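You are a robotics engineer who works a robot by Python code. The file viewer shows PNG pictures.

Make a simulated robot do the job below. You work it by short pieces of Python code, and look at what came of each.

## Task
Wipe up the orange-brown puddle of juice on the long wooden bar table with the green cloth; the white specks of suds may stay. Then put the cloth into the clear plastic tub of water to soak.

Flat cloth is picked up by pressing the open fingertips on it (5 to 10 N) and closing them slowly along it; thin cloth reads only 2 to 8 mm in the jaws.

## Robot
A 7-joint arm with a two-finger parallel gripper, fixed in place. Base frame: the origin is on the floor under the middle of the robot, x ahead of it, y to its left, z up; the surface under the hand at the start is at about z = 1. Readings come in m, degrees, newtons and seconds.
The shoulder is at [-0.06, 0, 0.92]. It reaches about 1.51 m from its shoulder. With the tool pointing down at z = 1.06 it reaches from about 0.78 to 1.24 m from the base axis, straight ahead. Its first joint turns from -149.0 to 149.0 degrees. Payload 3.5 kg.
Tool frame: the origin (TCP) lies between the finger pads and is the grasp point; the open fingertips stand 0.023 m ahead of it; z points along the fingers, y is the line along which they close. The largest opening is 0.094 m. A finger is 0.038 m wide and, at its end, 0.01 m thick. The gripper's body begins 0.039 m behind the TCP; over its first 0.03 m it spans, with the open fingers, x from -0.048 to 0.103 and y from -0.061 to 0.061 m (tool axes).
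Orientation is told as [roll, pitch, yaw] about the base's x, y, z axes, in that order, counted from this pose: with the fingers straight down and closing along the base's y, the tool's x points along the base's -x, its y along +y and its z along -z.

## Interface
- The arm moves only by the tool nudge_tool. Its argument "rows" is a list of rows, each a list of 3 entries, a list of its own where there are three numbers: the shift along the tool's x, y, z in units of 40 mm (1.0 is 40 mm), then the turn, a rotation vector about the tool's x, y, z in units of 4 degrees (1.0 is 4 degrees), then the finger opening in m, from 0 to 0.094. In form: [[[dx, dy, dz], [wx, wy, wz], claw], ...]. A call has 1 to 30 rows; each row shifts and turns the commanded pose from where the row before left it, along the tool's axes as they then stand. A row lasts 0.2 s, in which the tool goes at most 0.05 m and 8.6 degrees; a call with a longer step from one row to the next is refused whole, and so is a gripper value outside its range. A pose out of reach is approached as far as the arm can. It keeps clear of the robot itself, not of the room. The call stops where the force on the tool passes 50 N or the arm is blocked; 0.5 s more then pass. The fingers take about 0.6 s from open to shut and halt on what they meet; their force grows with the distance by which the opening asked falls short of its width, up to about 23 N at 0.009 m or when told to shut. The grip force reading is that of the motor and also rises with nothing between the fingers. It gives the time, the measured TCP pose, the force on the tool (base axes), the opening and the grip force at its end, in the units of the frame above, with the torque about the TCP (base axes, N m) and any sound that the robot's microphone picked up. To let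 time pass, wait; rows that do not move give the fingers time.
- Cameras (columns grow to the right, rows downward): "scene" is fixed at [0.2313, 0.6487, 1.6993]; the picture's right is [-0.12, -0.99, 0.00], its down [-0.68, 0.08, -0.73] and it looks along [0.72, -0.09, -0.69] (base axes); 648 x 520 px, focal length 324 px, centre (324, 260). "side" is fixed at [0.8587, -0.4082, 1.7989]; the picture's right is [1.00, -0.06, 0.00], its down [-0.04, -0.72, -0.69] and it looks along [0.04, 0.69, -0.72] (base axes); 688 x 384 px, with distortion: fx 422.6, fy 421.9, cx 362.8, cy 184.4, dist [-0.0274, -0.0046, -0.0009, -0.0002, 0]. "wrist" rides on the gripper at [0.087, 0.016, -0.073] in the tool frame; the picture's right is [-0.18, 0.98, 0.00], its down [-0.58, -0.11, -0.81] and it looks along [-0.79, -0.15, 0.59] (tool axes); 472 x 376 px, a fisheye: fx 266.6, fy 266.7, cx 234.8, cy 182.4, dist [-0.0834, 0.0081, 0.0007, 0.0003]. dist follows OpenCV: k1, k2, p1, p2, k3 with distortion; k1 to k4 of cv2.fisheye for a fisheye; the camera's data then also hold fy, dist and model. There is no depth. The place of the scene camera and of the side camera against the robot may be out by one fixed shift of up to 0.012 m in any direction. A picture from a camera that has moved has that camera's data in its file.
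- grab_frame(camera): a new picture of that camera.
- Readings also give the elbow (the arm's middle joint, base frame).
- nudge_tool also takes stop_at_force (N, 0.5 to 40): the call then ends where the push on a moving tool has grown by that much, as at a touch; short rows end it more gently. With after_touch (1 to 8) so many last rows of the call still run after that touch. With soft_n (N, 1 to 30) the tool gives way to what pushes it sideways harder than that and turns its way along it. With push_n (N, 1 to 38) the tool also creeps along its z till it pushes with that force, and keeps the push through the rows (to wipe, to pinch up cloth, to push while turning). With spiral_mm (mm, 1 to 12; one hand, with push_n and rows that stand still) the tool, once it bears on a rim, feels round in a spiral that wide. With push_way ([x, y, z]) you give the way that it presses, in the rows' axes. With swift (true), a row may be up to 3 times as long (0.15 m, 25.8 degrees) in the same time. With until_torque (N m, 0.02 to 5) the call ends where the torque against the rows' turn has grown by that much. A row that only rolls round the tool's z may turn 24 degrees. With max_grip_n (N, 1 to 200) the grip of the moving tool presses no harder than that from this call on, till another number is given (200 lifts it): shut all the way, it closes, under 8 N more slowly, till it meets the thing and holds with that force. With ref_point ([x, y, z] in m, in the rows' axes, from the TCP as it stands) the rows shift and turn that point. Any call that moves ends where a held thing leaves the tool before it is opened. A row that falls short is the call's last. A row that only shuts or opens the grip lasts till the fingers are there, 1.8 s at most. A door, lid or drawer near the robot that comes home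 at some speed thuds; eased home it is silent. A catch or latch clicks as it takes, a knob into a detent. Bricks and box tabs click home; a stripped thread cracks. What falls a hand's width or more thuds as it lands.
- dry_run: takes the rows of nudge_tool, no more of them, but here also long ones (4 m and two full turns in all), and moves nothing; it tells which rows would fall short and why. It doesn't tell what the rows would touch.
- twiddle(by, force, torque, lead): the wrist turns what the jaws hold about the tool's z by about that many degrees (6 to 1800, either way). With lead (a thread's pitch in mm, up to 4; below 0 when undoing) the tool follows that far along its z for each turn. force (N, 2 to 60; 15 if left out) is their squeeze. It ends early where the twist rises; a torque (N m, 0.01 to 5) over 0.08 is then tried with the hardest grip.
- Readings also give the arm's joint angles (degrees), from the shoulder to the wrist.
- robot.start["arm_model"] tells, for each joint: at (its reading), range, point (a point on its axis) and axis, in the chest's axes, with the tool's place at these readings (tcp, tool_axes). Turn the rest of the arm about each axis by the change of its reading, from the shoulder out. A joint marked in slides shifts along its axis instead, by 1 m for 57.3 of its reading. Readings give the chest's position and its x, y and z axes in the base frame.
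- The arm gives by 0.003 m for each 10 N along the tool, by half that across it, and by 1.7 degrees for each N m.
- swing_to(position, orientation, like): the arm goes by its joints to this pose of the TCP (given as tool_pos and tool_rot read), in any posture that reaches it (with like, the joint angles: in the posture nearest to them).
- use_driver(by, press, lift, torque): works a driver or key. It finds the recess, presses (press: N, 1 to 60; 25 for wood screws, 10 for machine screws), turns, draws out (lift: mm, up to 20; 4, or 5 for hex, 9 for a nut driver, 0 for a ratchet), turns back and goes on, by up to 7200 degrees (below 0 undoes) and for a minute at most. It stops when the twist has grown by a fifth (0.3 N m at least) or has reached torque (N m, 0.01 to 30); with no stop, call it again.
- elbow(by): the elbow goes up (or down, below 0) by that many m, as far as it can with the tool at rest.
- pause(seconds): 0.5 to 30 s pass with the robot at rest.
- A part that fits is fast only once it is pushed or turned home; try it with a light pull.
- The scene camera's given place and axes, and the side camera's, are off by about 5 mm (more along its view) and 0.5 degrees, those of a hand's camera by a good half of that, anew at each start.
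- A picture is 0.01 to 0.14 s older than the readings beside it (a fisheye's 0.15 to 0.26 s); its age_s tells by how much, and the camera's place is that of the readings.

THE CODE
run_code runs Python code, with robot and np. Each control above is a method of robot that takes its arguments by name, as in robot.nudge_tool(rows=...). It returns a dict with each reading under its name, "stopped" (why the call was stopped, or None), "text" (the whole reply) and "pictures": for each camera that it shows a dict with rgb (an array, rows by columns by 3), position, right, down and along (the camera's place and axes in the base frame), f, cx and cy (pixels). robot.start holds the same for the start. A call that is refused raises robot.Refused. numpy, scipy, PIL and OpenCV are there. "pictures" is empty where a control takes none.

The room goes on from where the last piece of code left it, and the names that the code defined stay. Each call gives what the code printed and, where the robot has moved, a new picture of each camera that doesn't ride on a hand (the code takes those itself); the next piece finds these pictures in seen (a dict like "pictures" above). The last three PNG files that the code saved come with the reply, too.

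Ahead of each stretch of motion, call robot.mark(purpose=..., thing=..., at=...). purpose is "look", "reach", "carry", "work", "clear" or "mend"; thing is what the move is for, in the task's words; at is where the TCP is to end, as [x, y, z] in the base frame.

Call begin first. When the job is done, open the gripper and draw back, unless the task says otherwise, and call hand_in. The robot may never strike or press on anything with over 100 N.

Request:
begin()

```text
The code runs in /workdir/runs/start0.
clock: 0.0
tool_pos: [1.024, 0.3946, 1.2763]
tool_rot: [-0.1, -0.1, 0.0]
force: [-0.5, -0.6, 0.3]
torque: [-0.01, -0.06, -0.01]
finger_gap: 0.094
finger_force: 0.1
joint angles: [-20.0, 114.7, 20.8, 21.0, 0.0, -114.7, 20.0]
elbow: [0.939, 0.3636, 1.4112]
chest position: [-0.0603, 0.0012, 0.9197]
chest axes: [[1.0, -0.0002, 0.0], [0.0002, 1.0, -0.0009], [0.0, 0.0009, 1.0]]
at 0 s; pictures: scene, side
```

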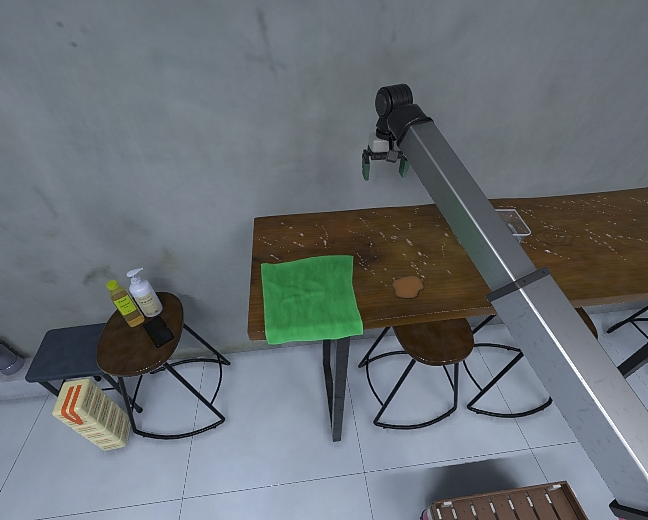

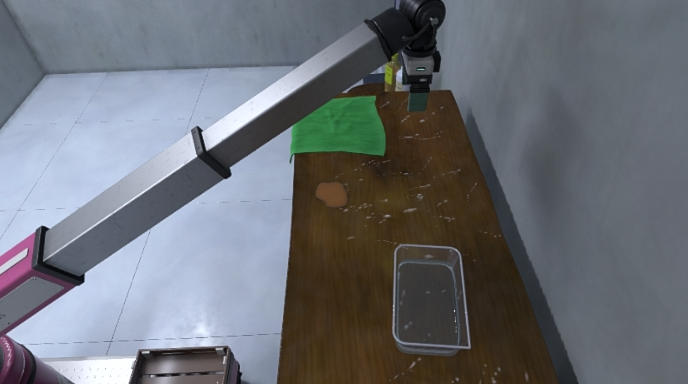

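```python
import cv2, json
from PIL import Image
print(robot.start.keys())
for k,v in robot.start.items():
    if k not in ('pictures',): print(k, v)
for c,p in robot.start['pictures'].items():
    print(c, {k:v for k,v in p.items() if k!='rgb'})
w = robot.grab_frame(camera='wrist')
print(w['text'])
for c,p in w['pictures'].items():
    print(c, {k:v for k,v in p.items() if k!='rgb'})
def save(name, rgb, box=None, s=1):
    im = Image.fromarray(np.asarray(rgb).astype(np.uint8))
    if box: im = im.crop(box)
    im = im.resize((int(im.width*s), int(im.height*s)), Image.BICUBIC)
    im.save(name)
P0 = robot.start['pictures']; W0 = w['pictures']['wrist']
save('scene0.png', P0['scene']['rgb'], (230,170,550,370), 4)
save('side0.png', P0['side']['rgb'], (260,70,540,384), 3.5)
save('wrist0.png', W0['rgb'], None, 2)
```

```text
dict_keys(['stopped', 'text', 'clock', 'tool_pos', 'tool_rot', 'force', 'torque', 'finger_gap', 'finger_force', 'joint angles', 'elbow', 'chest position', 'chest axes', 'pictures', 'arm_model'])
stopped None
text clock: 0.0
tool_pos: [1.024, 0.3946, 1.2763]
tool_rot: [-0.1, -0.1, 0.0]
force: [-0.5, -0.6, 0.3]
torque: [-0.01, -0.06, -0.01]
finger_gap: 0.094
finger_force: 0.1
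joint angles: [-20.0, 114.7, 20.8, 21.0, 0.0, -114.7, 20.0]
elbow: [0.939, 0.3636, 1.4112]
chest position: [-0.0603, 0.0012, 0.9197]
chest axes: [[1.0, -0.0002, 0.0], [0.0002, 1.0, -0.0009], [0.0, 0.0009, 1.0]]
clock 0.0
tool_pos [1.024, 0.3946, 1.2763]
tool_rot [-0.1, -0.1, 0.0]
force [-0.5, -0.6, 0.3]
torque [-0.01, -0.06, -0.01]
finger_gap 0.094
finger_force 0.1
joint angles [-20.0, 114.7, 20.8, 21.0, 0.0, -114.7, 20.0]
elbow [0.939, 0.3636, 1.4112]
chest position [-0.0603, 0.0012, 0.9197]
chest axes [[1.0, -0.0002, 0.0], [0.0002, 1.0, -0.0009], [0.0, 0.0009, 1.0]]
arm_model {'at': [-19.96, 114.69, 20.82, 20.98, -0.01, -114.68, 19.97], 'range': [[-147.0, 147.0], [38.0, 138.0], [0.0, 23.0], [0.0, 23.0], [-164.0, 164.0], [-115.0, 115.0], [-172.0, 172.0]], 'point': [[0.0, -0.0007, -0.1291], [0.0, -0.0008, 0.0009], [0.6691, 0.2419, 0.3283], [0.9988, 0.3615, 0.4897], [0.9988, 0.3615, 0.4897], [1.0842, 0.3924, 0.5315], [1.0843, 0.3925, 0.4665]], 'axis': [[0.0, 0.0009, -1.0], [0.3413, -0.94, -0.0008], [0.854, 0.3097, 0.4179], [0.854, 0.3097, 0.4179], [0.854, 0.3097, 0.4179], [0.3413, -0.94, -0.0007], [0.0001, 0.0008, -1.0]], 'slides': [False, False, True, True, False, False, False], 'tcp': [1.0843, 0.3926, 0.3595], 'tool_axes': [[-1.0, 0.0003, -0.0001], [0.0003, 1.0, 0.0008], [0.0001, 0.0008, -1.0]]}
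scene {'position': array([0.2313, 0.6487, 1.6993]), 'right': array([-0.1168, -0.9932,  0.    ]), 'down': array([-0.6803,  0.08  , -0.7285]), 'along': array([ 0.7235, -0.0851, -0.685 ]), 'f': 323.6, 'cx': 324.0, 'cy': 260.0, 'age_s': 0.1}
wrist {'position': array([0.9369, 0.4117, 1.3499]), 'right': array([ 0.1851,  0.9827, -0.0017]), 'down': array([ 0.5809, -0.1081,  0.8068]), 'along': array([ 0.7926, -0.1503, -0.5909]), 'f': 266.6, 'cx': 234.8, 'cy': 182.4, 'fy': 266.7, 'dist': array([-0.0834,  0.0081,  0.0007,  0.0003]), 'model': 'fisheye', 'age_s': 0.178}
side {'position': array([ 0.8587, -0.4082,  1.7989]), 'right': array([ 0.9982, -0.0596,  0.    ]), 'down': array([-0.043 , -0.721 , -0.6916]), 'along': array([ 0.0412,  0.6904, -0.7223]), 'f': 422.6, 'cx': 362.8, 'cy': 184.4, 'fy': 421.9, 'dist': array([-0.0274, -0.0046, -0.0009, -0.0002,  0.    ]), 'model': 'radial', 'age_s': 0.094}
taken
wrist {'position': array([0.9369, 0.4117, 1.3499]), 'right': array([ 0.1851,  0.9827, -0.0017]), 'down': array([ 0.5809, -0.1081,  0.8068]), 'along': array([ 0.7926, -0.1503, -0.5909]), 'f': 266.6, 'cx': 234.8, 'cy': 182.4, 'fy': 266.7, 'dist': array([-0.0834,  0.0081,  0.0007,  0.0003]), 'model': 'fisheye', 'age_s': 0.178}
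at 0 s; pictures: scene0.png, side0.png, wrist0.png
```

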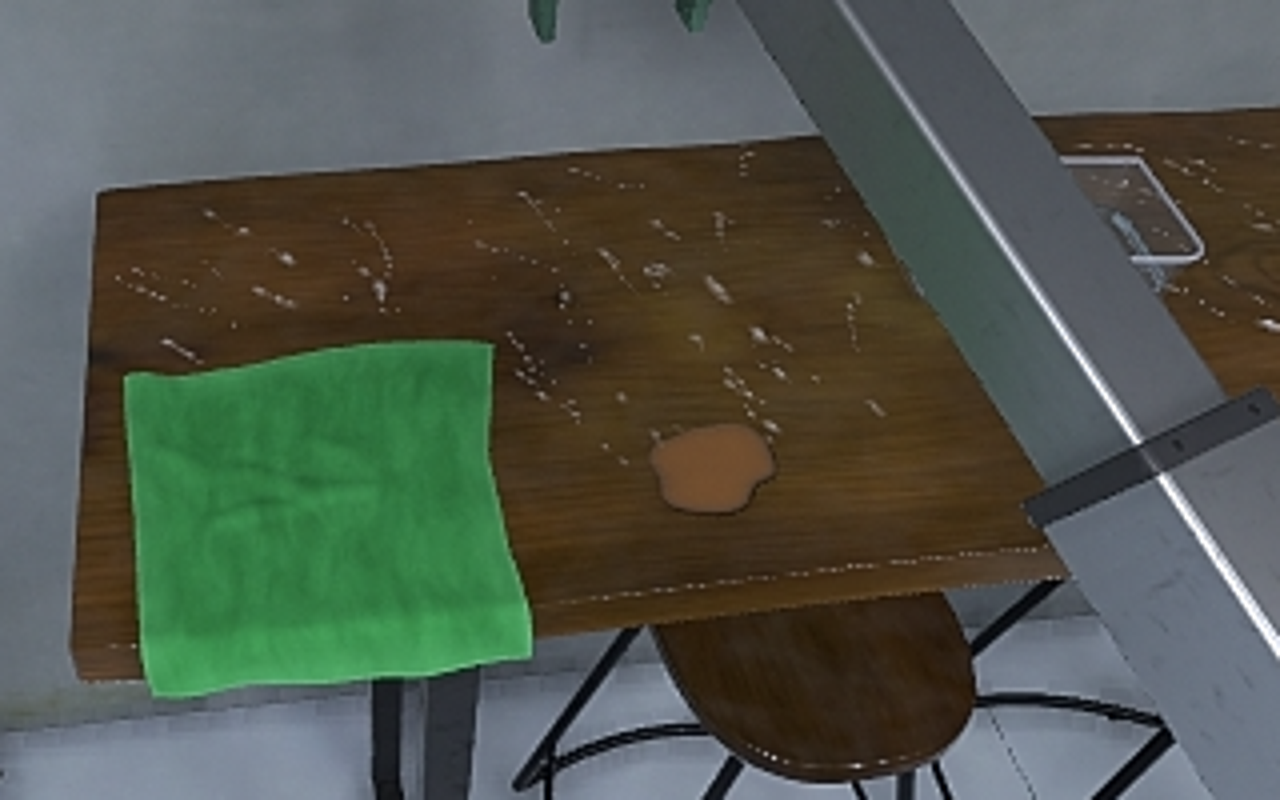

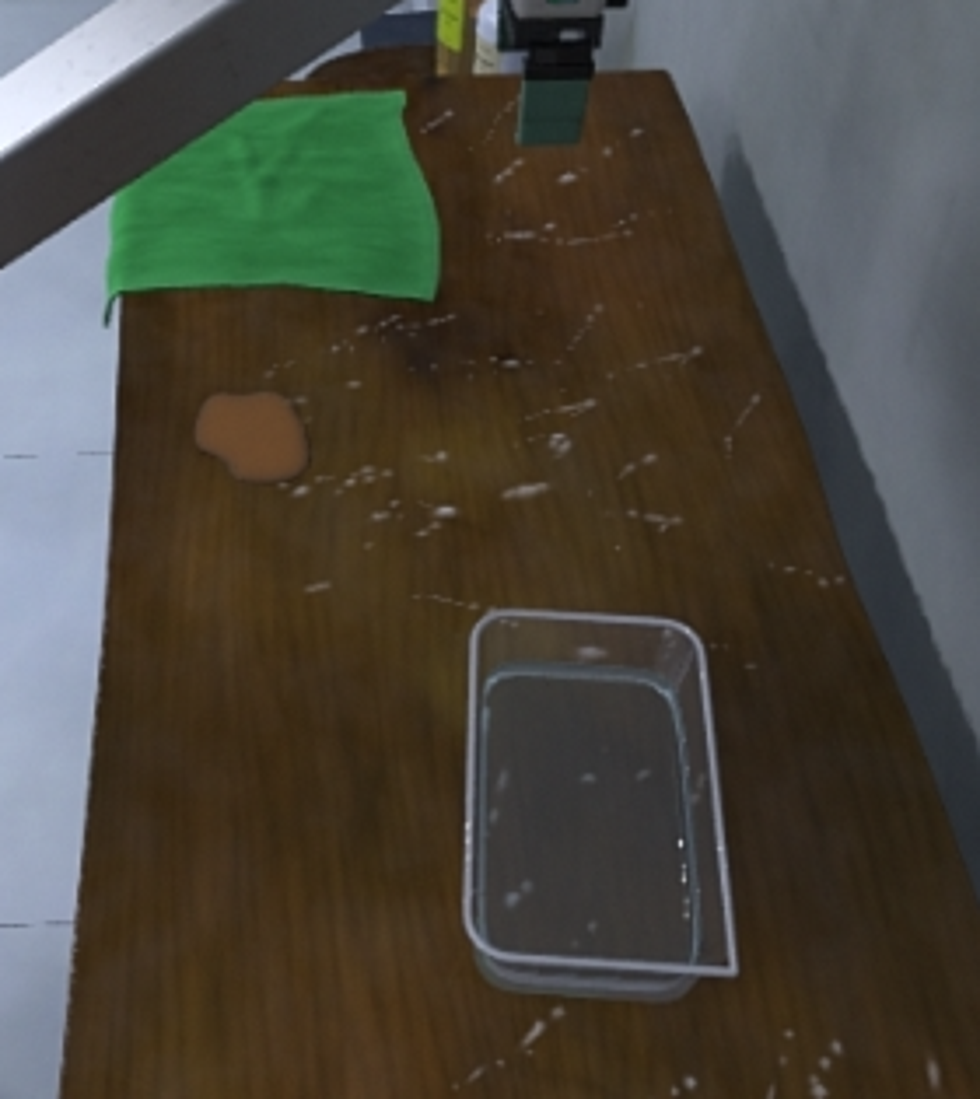

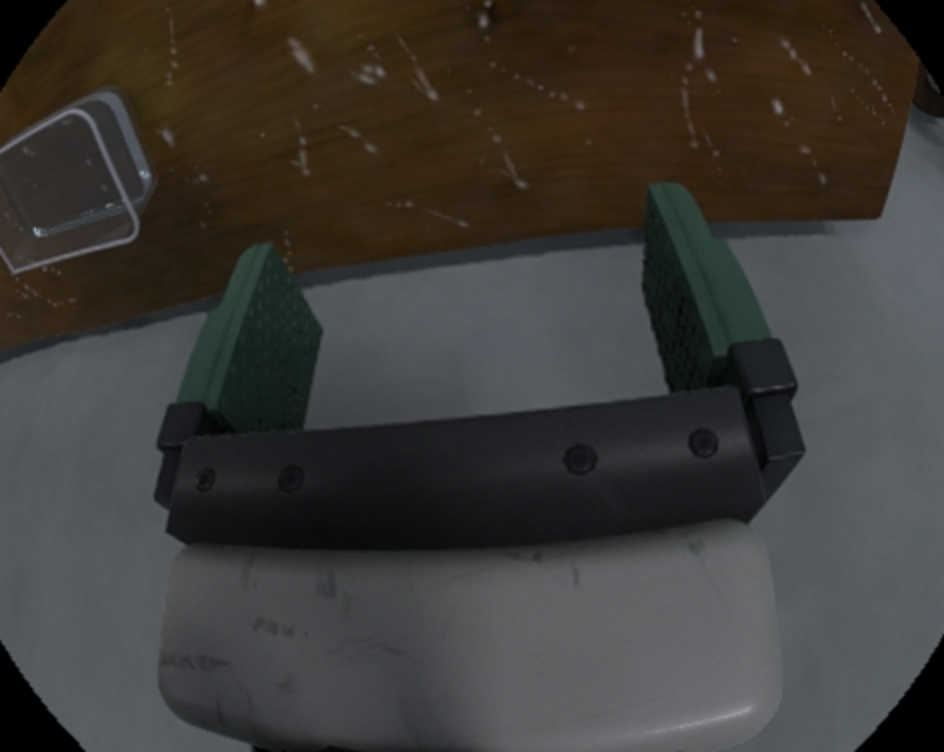

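```python
from scipy.spatial.transform import Rotation as Rot
def Kmat(p): return np.array([[p['f'],0,p['cx']],[0,p.get('fy',p['f']),p['cy']],[0,0,1.]])
def Rc(p): return np.array([p['right'],p['down'],p['along']],float)
def ray(p,uv):
    uv=np.array(uv,float).reshape(-1,1,2)
    if p.get('model')=='fisheye': n=cv2.fisheye.undistortPoints(uv,Kmat(p),np.array(p['dist'],float))
    else: n=cv2.undistortPoints(uv,Kmat(p),np.array(p.get('dist',np.zeros(5)),float))
    n=n.reshape(-1,2); d=np.c_[n,np.ones(len(n))]@Rc(p)
    return d/np.linalg.norm(d,axis=1,keepdims=True)
def onz(p,uv,z):
    d=ray(p,uv); o=np.array(p['position']); return o+d*((z-o[2])/d[:,2])[:,None]
def proj(p,X):
    X=np.array(X,float).reshape(-1,3); c=(X-p['position'])@Rc(p).T
    if p.get('model')=='fisheye':
        r=np.hypot(c[:,0],c[:,1])+1e-12; th=np.arctan2(r,c[:,2]); k=p['dist']
        td=th*(1+k[0]*th**2+k[1]*th**4+k[2]*th**6+k[3]*th**8)
        return np.c_[p['f']*td*c[:,0]/r+p['cx'],p['fy']*td*c[:,1]/r+p['cy']]
    k=p.get('dist',np.zeros(5)); x=c[:,0]/c[:,2]; y=c[:,1]/c[:,2]; r2=x*x+y*y
    s=1+k[0]*r2+k[1]*r2**2+k[4]*r2**3
    xd=x*s+2*k[2]*x*y+k[3]*(r2+2*x*x); yd=y*s+k[2]*(r2+2*y*y)+2*k[3]*x*y
    return np.c_[p['f']*xd+p['cx'],p.get('fy',p['f'])*yd+p['cy']]
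def tri(*obs):
    A=np.zeros((3,3));b=np.zeros(3);L=[]
    for p,uv in obs:
        d=ray(p,uv)[0];M=np.eye(3)-np.outer(d,d);A+=M;b+=M@p['position'];L.append((M,p['position']))
    X=np.linalg.solve(A,b);return X.round(4),[round(float(np.linalg.norm(M@(X-o))),4) for M,o in L]
S=P0['scene'];D=P0['side']
sc=lambda u,v:(230+u/4-.5,170+v/4-.5); sd=lambda u,v:(260+u/3.5-.5,70+v/3.5-.5); wr=lambda u,v:(u/2-.5,v/2-.5)
print('far corner',tri((S,sc(98,192)),(D,sd(667,70)),(W0,wr(881,217))))
print('cloth c1',tri((S,sc(493,344)),(D,sd(434,301))))
print('cloth c2',tri((S,sc(125,376)),(D,sd(405,91))))
print('cloth hang',tri((S,sc(531,656)),(D,sd(106,326))))
print('speck',tri((S,sc(717,289)),(D,sd(526,490)),(W0,wr(301,55))))
print('speck',tri((S,sc(287,259)),(D,sd(568,178)),(W0,wr(777,106))))
print('speck',tri((S,sc(758,334)),(D,sd(445,511))))
print('speck',tri((S,sc(656,270)),(D,sd(560,442)),(W0,wr(371,73))))
print('puddle',tri((S,sc(713,468)),(D,sd(254,435))))
print('tub sharp corner',tri((S,sc(1141,159)),(D,sd(736,972)),(W0,wr(14,272))))
def ortho(p,z,x0=0.65,x1=1.25,y0=-0.25,y1=0.85,res=0.001):
    xs=np.arange(x1,x0,-res);ys=np.arange(y1,y0,-res)
    Y,X=np.meshgrid(ys,xs);uv=proj(p,np.c_[X.ravel(),Y.ravel(),np.full(X.size,z)]).astype(np.float32)
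    im=cv2.remap(np.ascontiguousarray(p['rgb']).astype(np.uint8),uv[:,0].reshape(X.shape),uv[:,1].reshape(X.shape),cv2.INTER_CUBIC)
    for x in np.arange(np.ceil(x0*10)/10,x1,0.1):
        r=int(round((x1-x)/res)); im[r,::4]=255; cv2.putText(im,'%.1f'%x,(2,r-2),0,0.45,(255,255,0),1)
    for y in np.arange(np.ceil(y0*10)/10,y1,0.1):
        c=min(int(round((y1-y)/res)),im.shape[1]-1); im[::4,c]=255; cv2.putText(im,'%.1f'%y,(c+2,12),0,0.45,(255,255,0),1)
    return im
```

```text
far corner (array([1.228 , 0.7895, 0.9962]), [0.0022, 0.0047, 0.0026])
cloth c1 (array([0.972 , 0.467 , 1.0019]), [0.0046, 0.0046])
cloth c2 (array([0.9707, 0.7577, 1.0023]), [0.0029, 0.0029])
cloth hang (array([0.705 , 0.4886, 0.9677]), [0.0038, 0.0038])
speck (array([1.0229, 0.2699, 0.9967]), [0.0043, 0.0074, 0.005])
speck (array([1.1067, 0.6235, 0.9987]), [0.002, 0.0055, 0.0037])
speck (array([0.9605, 0.2519, 0.9995]), [0.0055, 0.0055])
speck (array([1.0535, 0.3143, 0.9973]), [0.0039, 0.007, 0.005])
puddle (array([0.8266, 0.3317, 0.9986]), [0.0041, 0.0041])
tub sharp corner (array([ 1.0746, -0.1104,  1.0587]), [0.0068, 0.0076, 0.0052])
at 0 s; pictures: none, as the robot has not moved
```

```python
save('o_scene.png',ortho(S,0.999)); save('o_side.png',ortho(D,0.999))
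for z in (1.055,1.06,1.07,1.08):
    print(z, onz(D,[sd(472,612),sd(700,620),sd(736,972),sd(465,957)],z).round(3).tolist())
    print('   ', onz(S,[sc(1141,159),sc(1208,259)],z).round(3).tolist())
    print('   ', onz(W0,[wr(14,272),wr(143,240),wr(84,106)],z).round(3).tolist())
save('tub.png',D['rgb'],(380,230,490,370),8)
```

```text
1.055 [[0.958, 0.121, 1.055], [1.097, 0.106, 1.055], [1.068, -0.112, 1.055], [0.931, -0.095, 1.055]]
    [[1.091, -0.122, 1.055], [0.953, -0.1, 1.055]]
    [[1.078, -0.109, 1.055], [1.109, 0.102, 1.055], [0.973, 0.123, 1.055]]
1.06 [[0.957, 0.117, 1.06], [1.095, 0.103, 1.06], [1.067, -0.114, 1.06], [0.93, -0.097, 1.06]]
    [[1.084, -0.116, 1.06], [0.948, -0.094, 1.06]]
    [[1.076, -0.1, 1.06], [1.106, 0.107, 1.06], [0.972, 0.128, 1.06]]
1.07 [[0.956, 0.11, 1.07], [1.092, 0.096, 1.07], [1.064, -0.118, 1.07], [0.929, -0.101, 1.07]]
    [[1.071, -0.104, 1.07], [0.937, -0.082, 1.07]]
    [[1.071, -0.082, 1.07], [1.101, 0.118, 1.07], [0.971, 0.137, 1.07]]
1.08 [[0.955, 0.103, 1.08], [1.089, 0.089, 1.08], [1.061, -0.122, 1.08], [0.928, -0.106, 1.08]]
    [[1.057, -0.093, 1.08], [0.925, -0.071, 1.08]]
    [[1.066, -0.065, 1.08], [1.095, 0.128, 1.08], [0.97, 0.147, 1.08]]
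at 0 s; pictures: o_scene.png, o_side.png, tub.png
```

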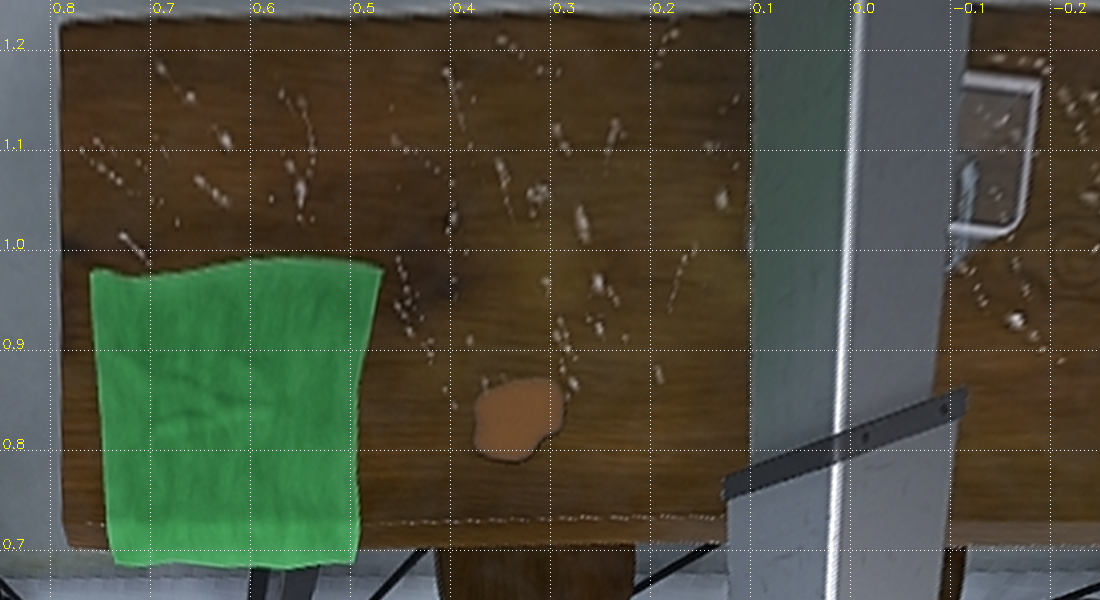

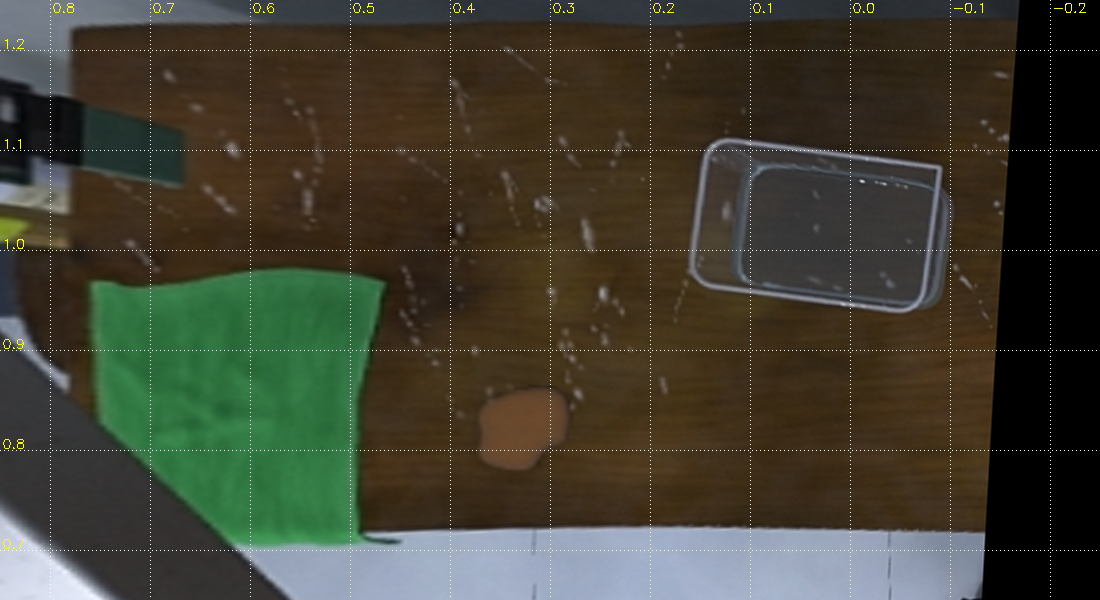

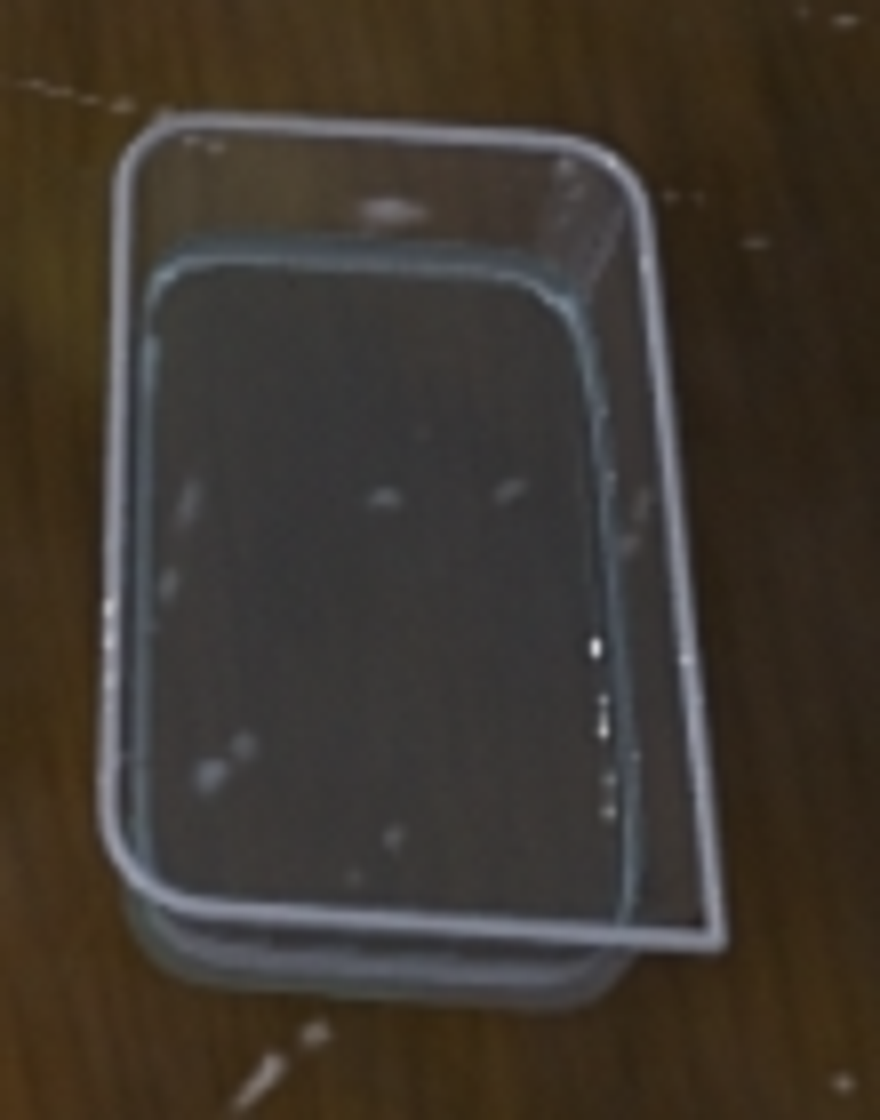

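```python
R0=np.diag([-1.,1,-1])
def Rof(rpy): return Rot.from_euler('xyz',rpy,degrees=True).as_matrix()@R0
last=robot.start
def show(r):
    global last; last=r
    print({k:r.get(k) for k in ('clock','stopped','tool_pos','tool_rot','force','torque','finger_gap','finger_force','joint angles')})
    extra=[l for l in r['text'].split('\n') if l.split(':')[0] not in ('clock','tool_pos','tool_rot','force','torque','finger_gap','finger_force','joint angles','elbow','chest position','chest axes')]
    if extra: print(extra)
def rows_of(poses,claw,p=None,R=None):
    p=np.array(last['tool_pos'],float) if p is None else np.array(p,float); R=Rof(last['tool_rot']) if R is None else R
    rows=[]
    for i,(q,Q) in enumerate(poses):
        d=R.T@(np.array(q)-p)/0.04; w=Rot.from_matrix(R.T@Q).as_rotvec(degrees=True)/4
        rows.append([d.tolist(),w.tolist(),float(claw[i] if hasattr(claw,'__len__') else claw)]); p=np.array(q,float);R=Q
    return rows
from math import comb
def bez(ctrl,n,ease=True):
    ctrl=np.array(ctrl,float);m=len(ctrl)-1;t=np.linspace(0,1,400)
    C=sum(comb(m,i)*(t**i*(1-t)**(m-i))[:,None]*ctrl[i] for i in range(m+1))
    s=np.r_[0,np.cumsum(np.linalg.norm(np.diff(C[:,:3],axis=0),axis=1)+1e-9)];s/=s[-1]
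    u=np.arange(1,n+1)/n
    if ease:u=0.5-0.5*np.cos(np.pi*u)
    return np.array([np.interp(u,s,C[:,k]) for k in range(C.shape[1])]).T
def here(): return list(last['tool_pos'])+list(last['tool_rot'])
def poses_of(C): return [(c[:3],Rof(c[3:6])) for c in C]
C=bez([here(),[0.832,0.621,1.16,0,0,0],[0.832,0.621,1.045,0,0,0]],15)
rows=rows_of(poses_of(C),0.094)
d=robot.dry_run(rows=rows);print(d['text'])
```

```text
every row is in reach
at 0 s; pictures: scene, side
```

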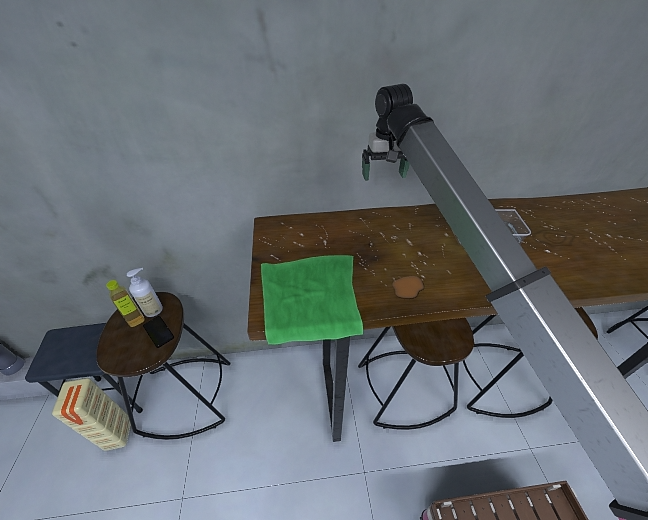

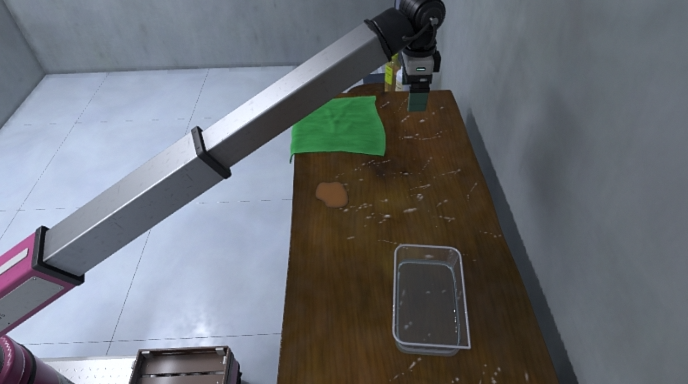

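```python
robot.mark(purpose='reach',thing='green cloth',at=[0.832,0.621,1.024])
r=robot.nudge_tool(rows=rows);show(r)
W1=robot.grab_frame(camera='wrist')['pictures']['wrist'];save('wrist1.png',W1['rgb'],None,2)
r=robot.nudge_tool(rows=[[[0,0,0.09],[0,0,0],0.094]]*10,stop_at_force=3);show(r)
```

```text
{'clock': 4.0, 'stopped': None, 'tool_pos': [0.8323, 0.6188, 1.0477], 'tool_rot': [-0.1, -0.1, 0.0], 'force': [-0.7, -0.1, 0.9], 'torque': [0.03, 0.0, -0.03], 'finger_gap': 0.094, 'finger_force': 0.1, 'joint angles': [-34.7, 105.5, 16.7, 16.9, 0.0, -105.5, 34.8]}
["joints allow a turn about the tool's z of: [130.0, -200.0]"]
{'clock': 6.1, 'stopped': "stopped in row 8: the force on the tool changed by as much as was asked; the commanded pose now lies on the row's line, as far along as the tool got", 'tool_pos': [0.8327, 0.6203, 1.0261], 'tool_rot': [-0.1, -0.2, 0.0], 'force': [0.9, -1.1, 1.2], 'torque': [0.03, -0.03, -0.01], 'finger_gap': 0.094, 'finger_force': 0.1, 'joint angles': [-34.8, 104.4, 16.6, 16.7, 0.0, -104.4, 34.8]}
["joints allow a turn about the tool's z of: [130.0, -200.0]", "stopped in row 8: the force on the tool changed by as much as was asked; the commanded pose now lies on the row's line, as far along as the tool got"]
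at 6 s; pictures: scene, side, wrist1.png
```

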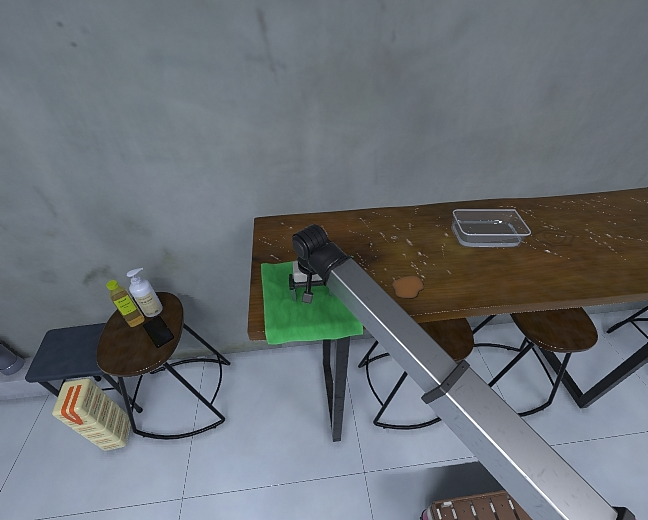

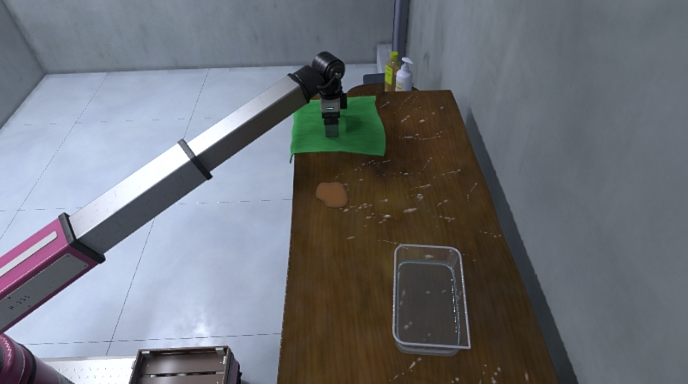

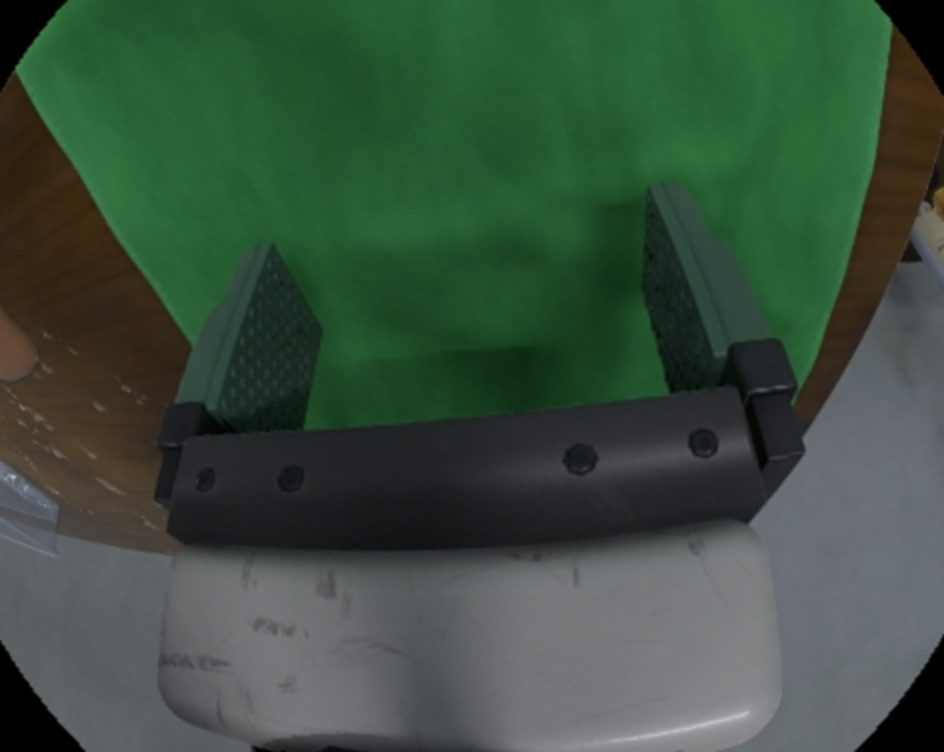

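```python
S1=seen['scene'];D1=seen['side']
robot.mark(purpose='reach',thing='green cloth',at=[0.832,0.621,1.024])
Z=[0,0,0]
rows=[[Z,Z,0.094]]*4+[[Z,Z,float(g)] for g in np.linspace(0.094,0,14)[1:]]+[[Z,Z,0.0]]*2
r=robot.nudge_tool(rows=rows,push_n=7);show(r)
W=robot.grab_frame(camera='wrist')['pictures']['wrist'];save('wrist2.png',W['rgb'],None,2)
def snap():
    return [robot.grab_frame(camera=c)['pictures'][c] for c in ('scene','side','wrist')]
a,b,c=snap()
save('a.png',a['rgb'],(230,190,450,370),4);save('b.png',b['rgb'],(260,50,440,220),5)
```

```text
{'clock': 17.1, 'stopped': None, 'tool_pos': [0.8327, 0.6206, 1.0256], 'tool_rot': [0.1, -0.2, -0.1], 'force': [2.0, 0.7, 6.3], 'torque': [0.04, -0.03, 0.02], 'finger_gap': 0.0082, 'finger_force': 4.4, 'joint angles': [-34.8, 104.4, 16.6, 16.7, 0.0, -104.2, 34.8]}
['mean force: [0.72, 0.39, 6.85]', "joints allow a turn about the tool's z of: [130.0, -200.0]"]
at 17 s; pictures: scene, side, wrist2.png, a.png, b.png
```

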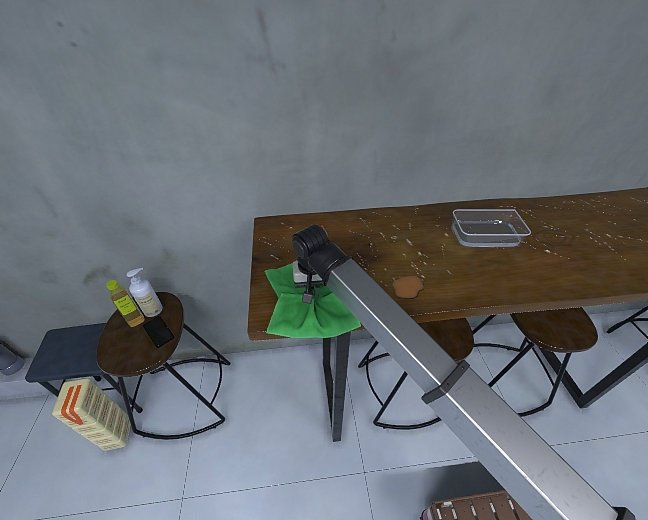

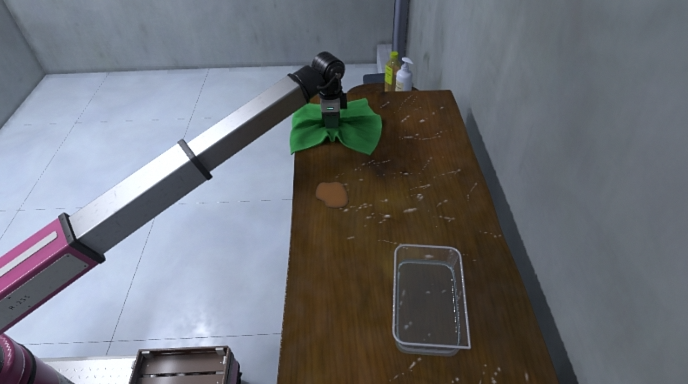

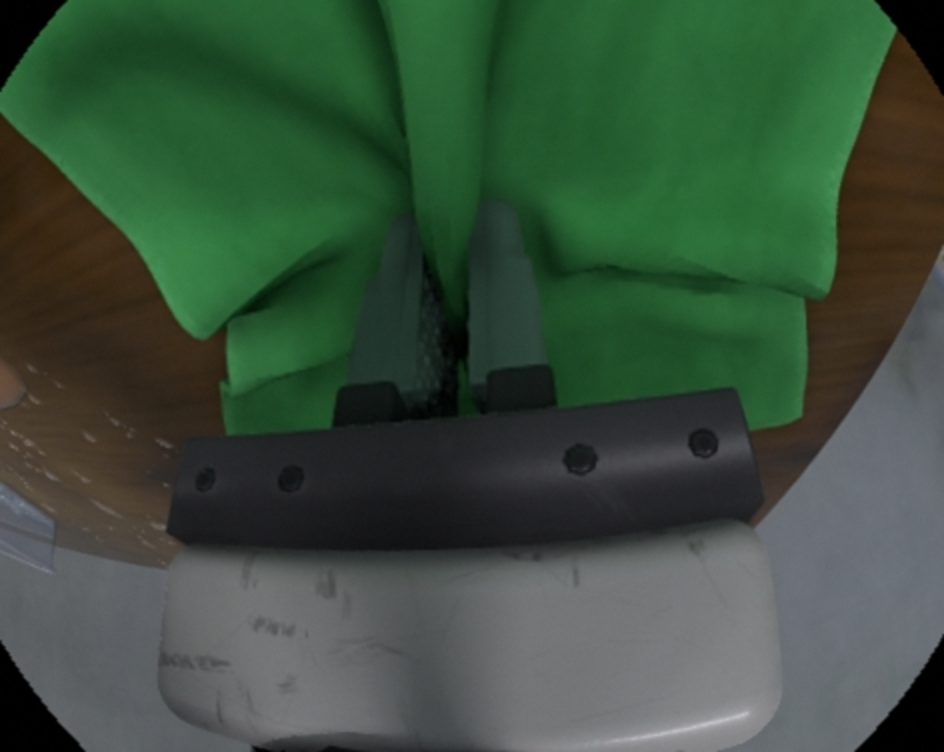

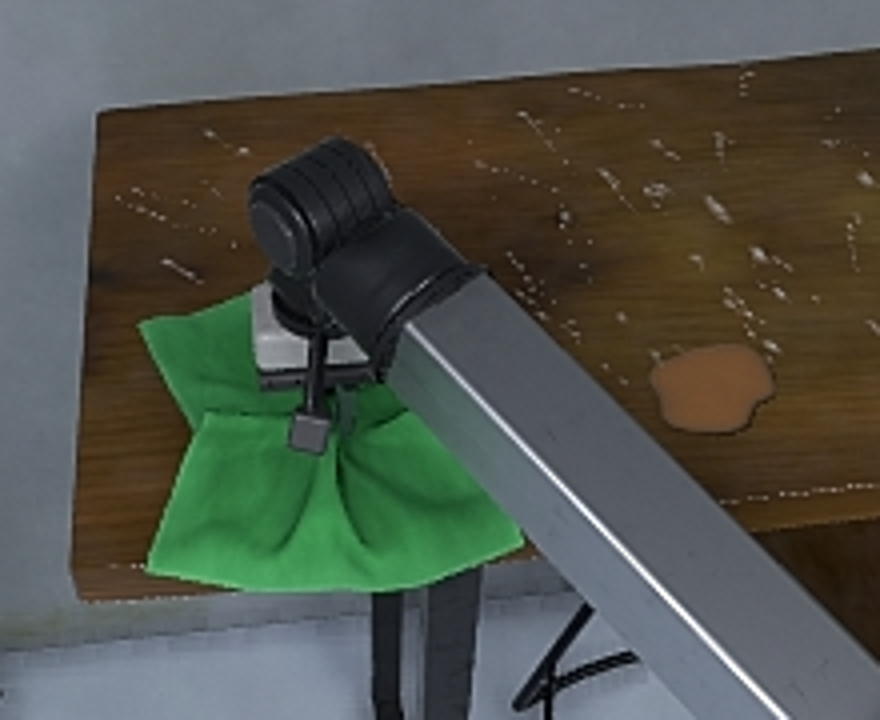

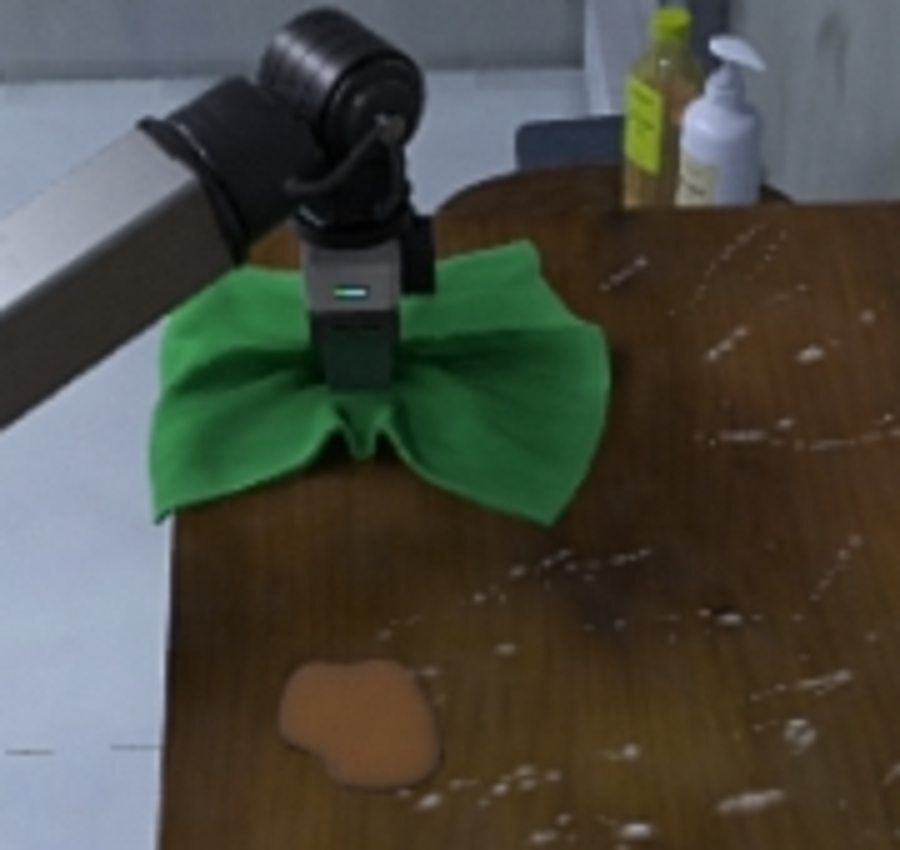

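```python
r=robot.pause(seconds=0.5);show(r)
a,b,c=snap();save('c.png',c['rgb'],None,2)
save('o_scene.png',ortho(a,1.06,0.85,1.2,-0.2,0.2,0.0005));save('o_side.png',ortho(b,1.06,0.85,1.2,-0.2,0.2,0.0005))
```

```text
{'clock': 17.6, 'stopped': None, 'tool_pos': [0.8327, 0.6206, 1.0257], 'tool_rot': [0.1, -0.2, -0.1], 'force': [2.3, -1.2, 6.4], 'torque': [0.0, -0.06, 0.0], 'finger_gap': 0.0082, 'finger_force': 4.6, 'joint angles': [-34.8, 104.4, 16.6, 16.7, 0.0, -104.2, 34.8]}
['mean force: [1.05, 0.07, 6.14]']
at 18 s; pictures: scene, side, c.png, o_scene.png, o_side.png
```

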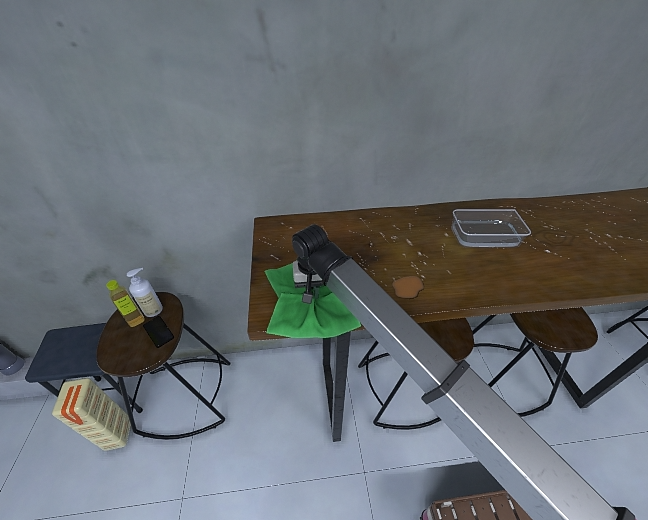

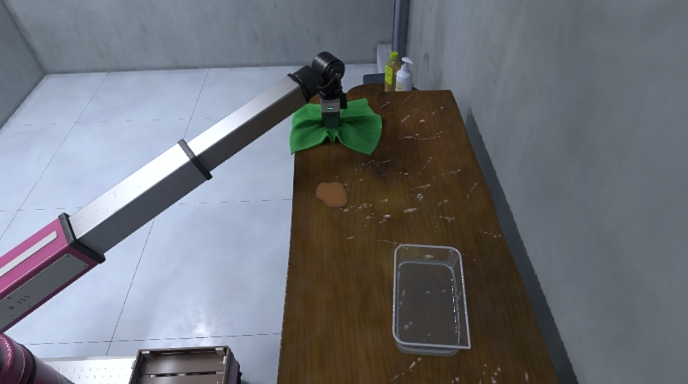

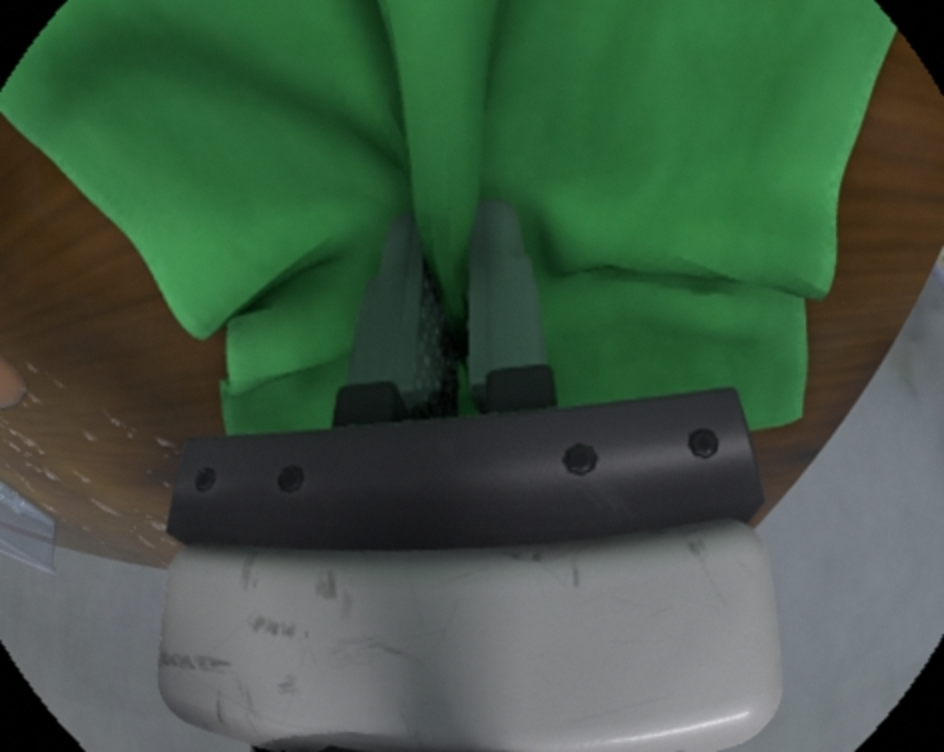

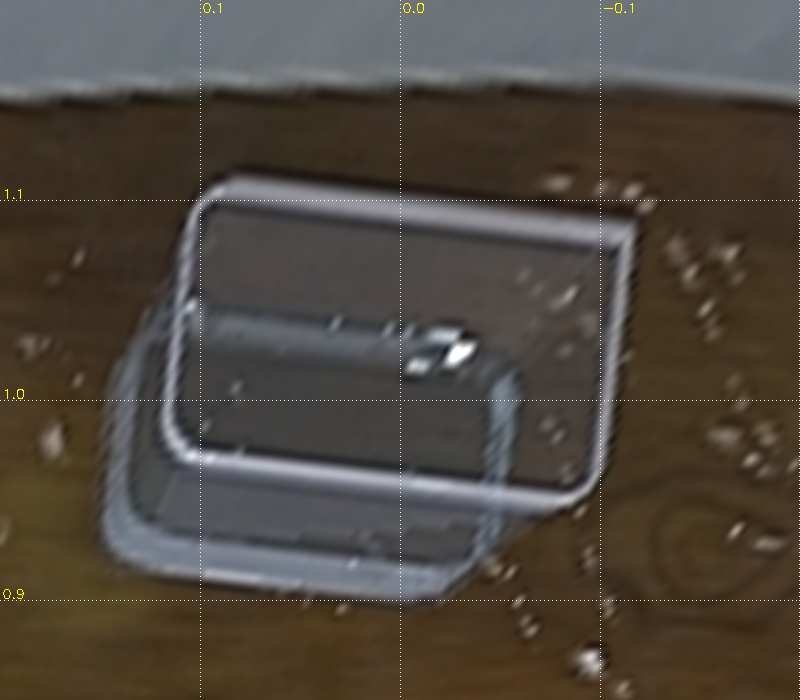

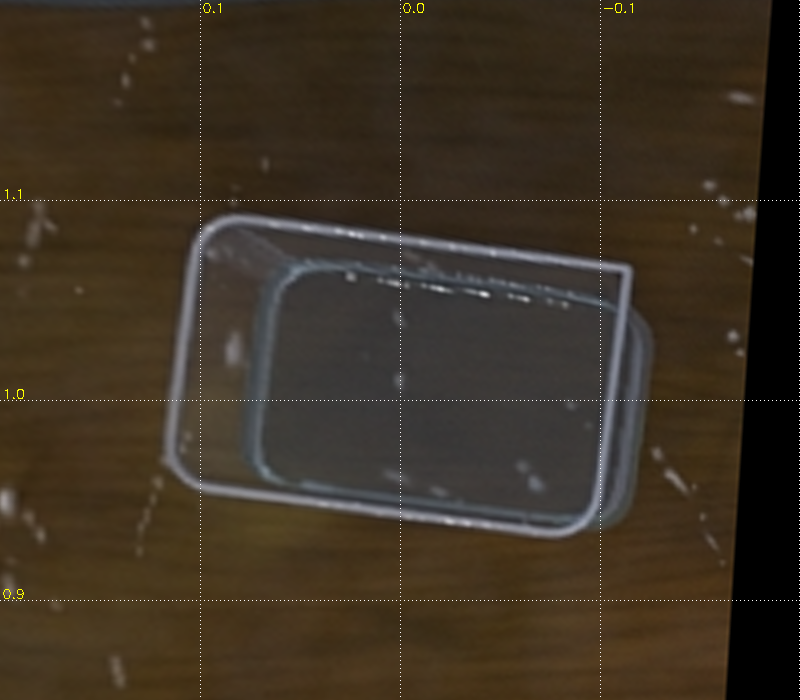

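```python
robot.mark(purpose='carry',thing='green cloth',at=[0.80,0.405,1.04])
C=bez([here(),[0.833,0.615,1.12,0,0,0],[0.805,0.47,1.12,0,0,0],[0.80,0.405,1.04,0,0,0]],13)
r=robot.nudge_tool(rows=rows_of(poses_of(C),0.0));show(r)
def look():
    global a,b,c
    a,b,c=snap()
    save('a.png',a['rgb'],(280,180,550,370),4);save('b.png',b['rgb'],(250,80,490,370),4);save('c.png',c['rgb'],None,2)
look()
```

```text
{'clock': 21.3, 'stopped': None, 'tool_pos': [0.8016, 0.4045, 1.0374], 'tool_rot': [0.1, 0.4, 0.1], 'force': [-0.5, 0.5, 0.0], 'torque': [-0.02, 0.02, 0.05], 'finger_gap': 0.0081, 'finger_force': 3.4, 'joint angles': [-25.1, 107.0, 13.0, 13.1, 0.3, -107.2, 25.1]}
["joints allow a turn about the tool's z of: [140.0, -190.0]"]
at 21 s; pictures: scene, side, a.png, b.png, c.png
```

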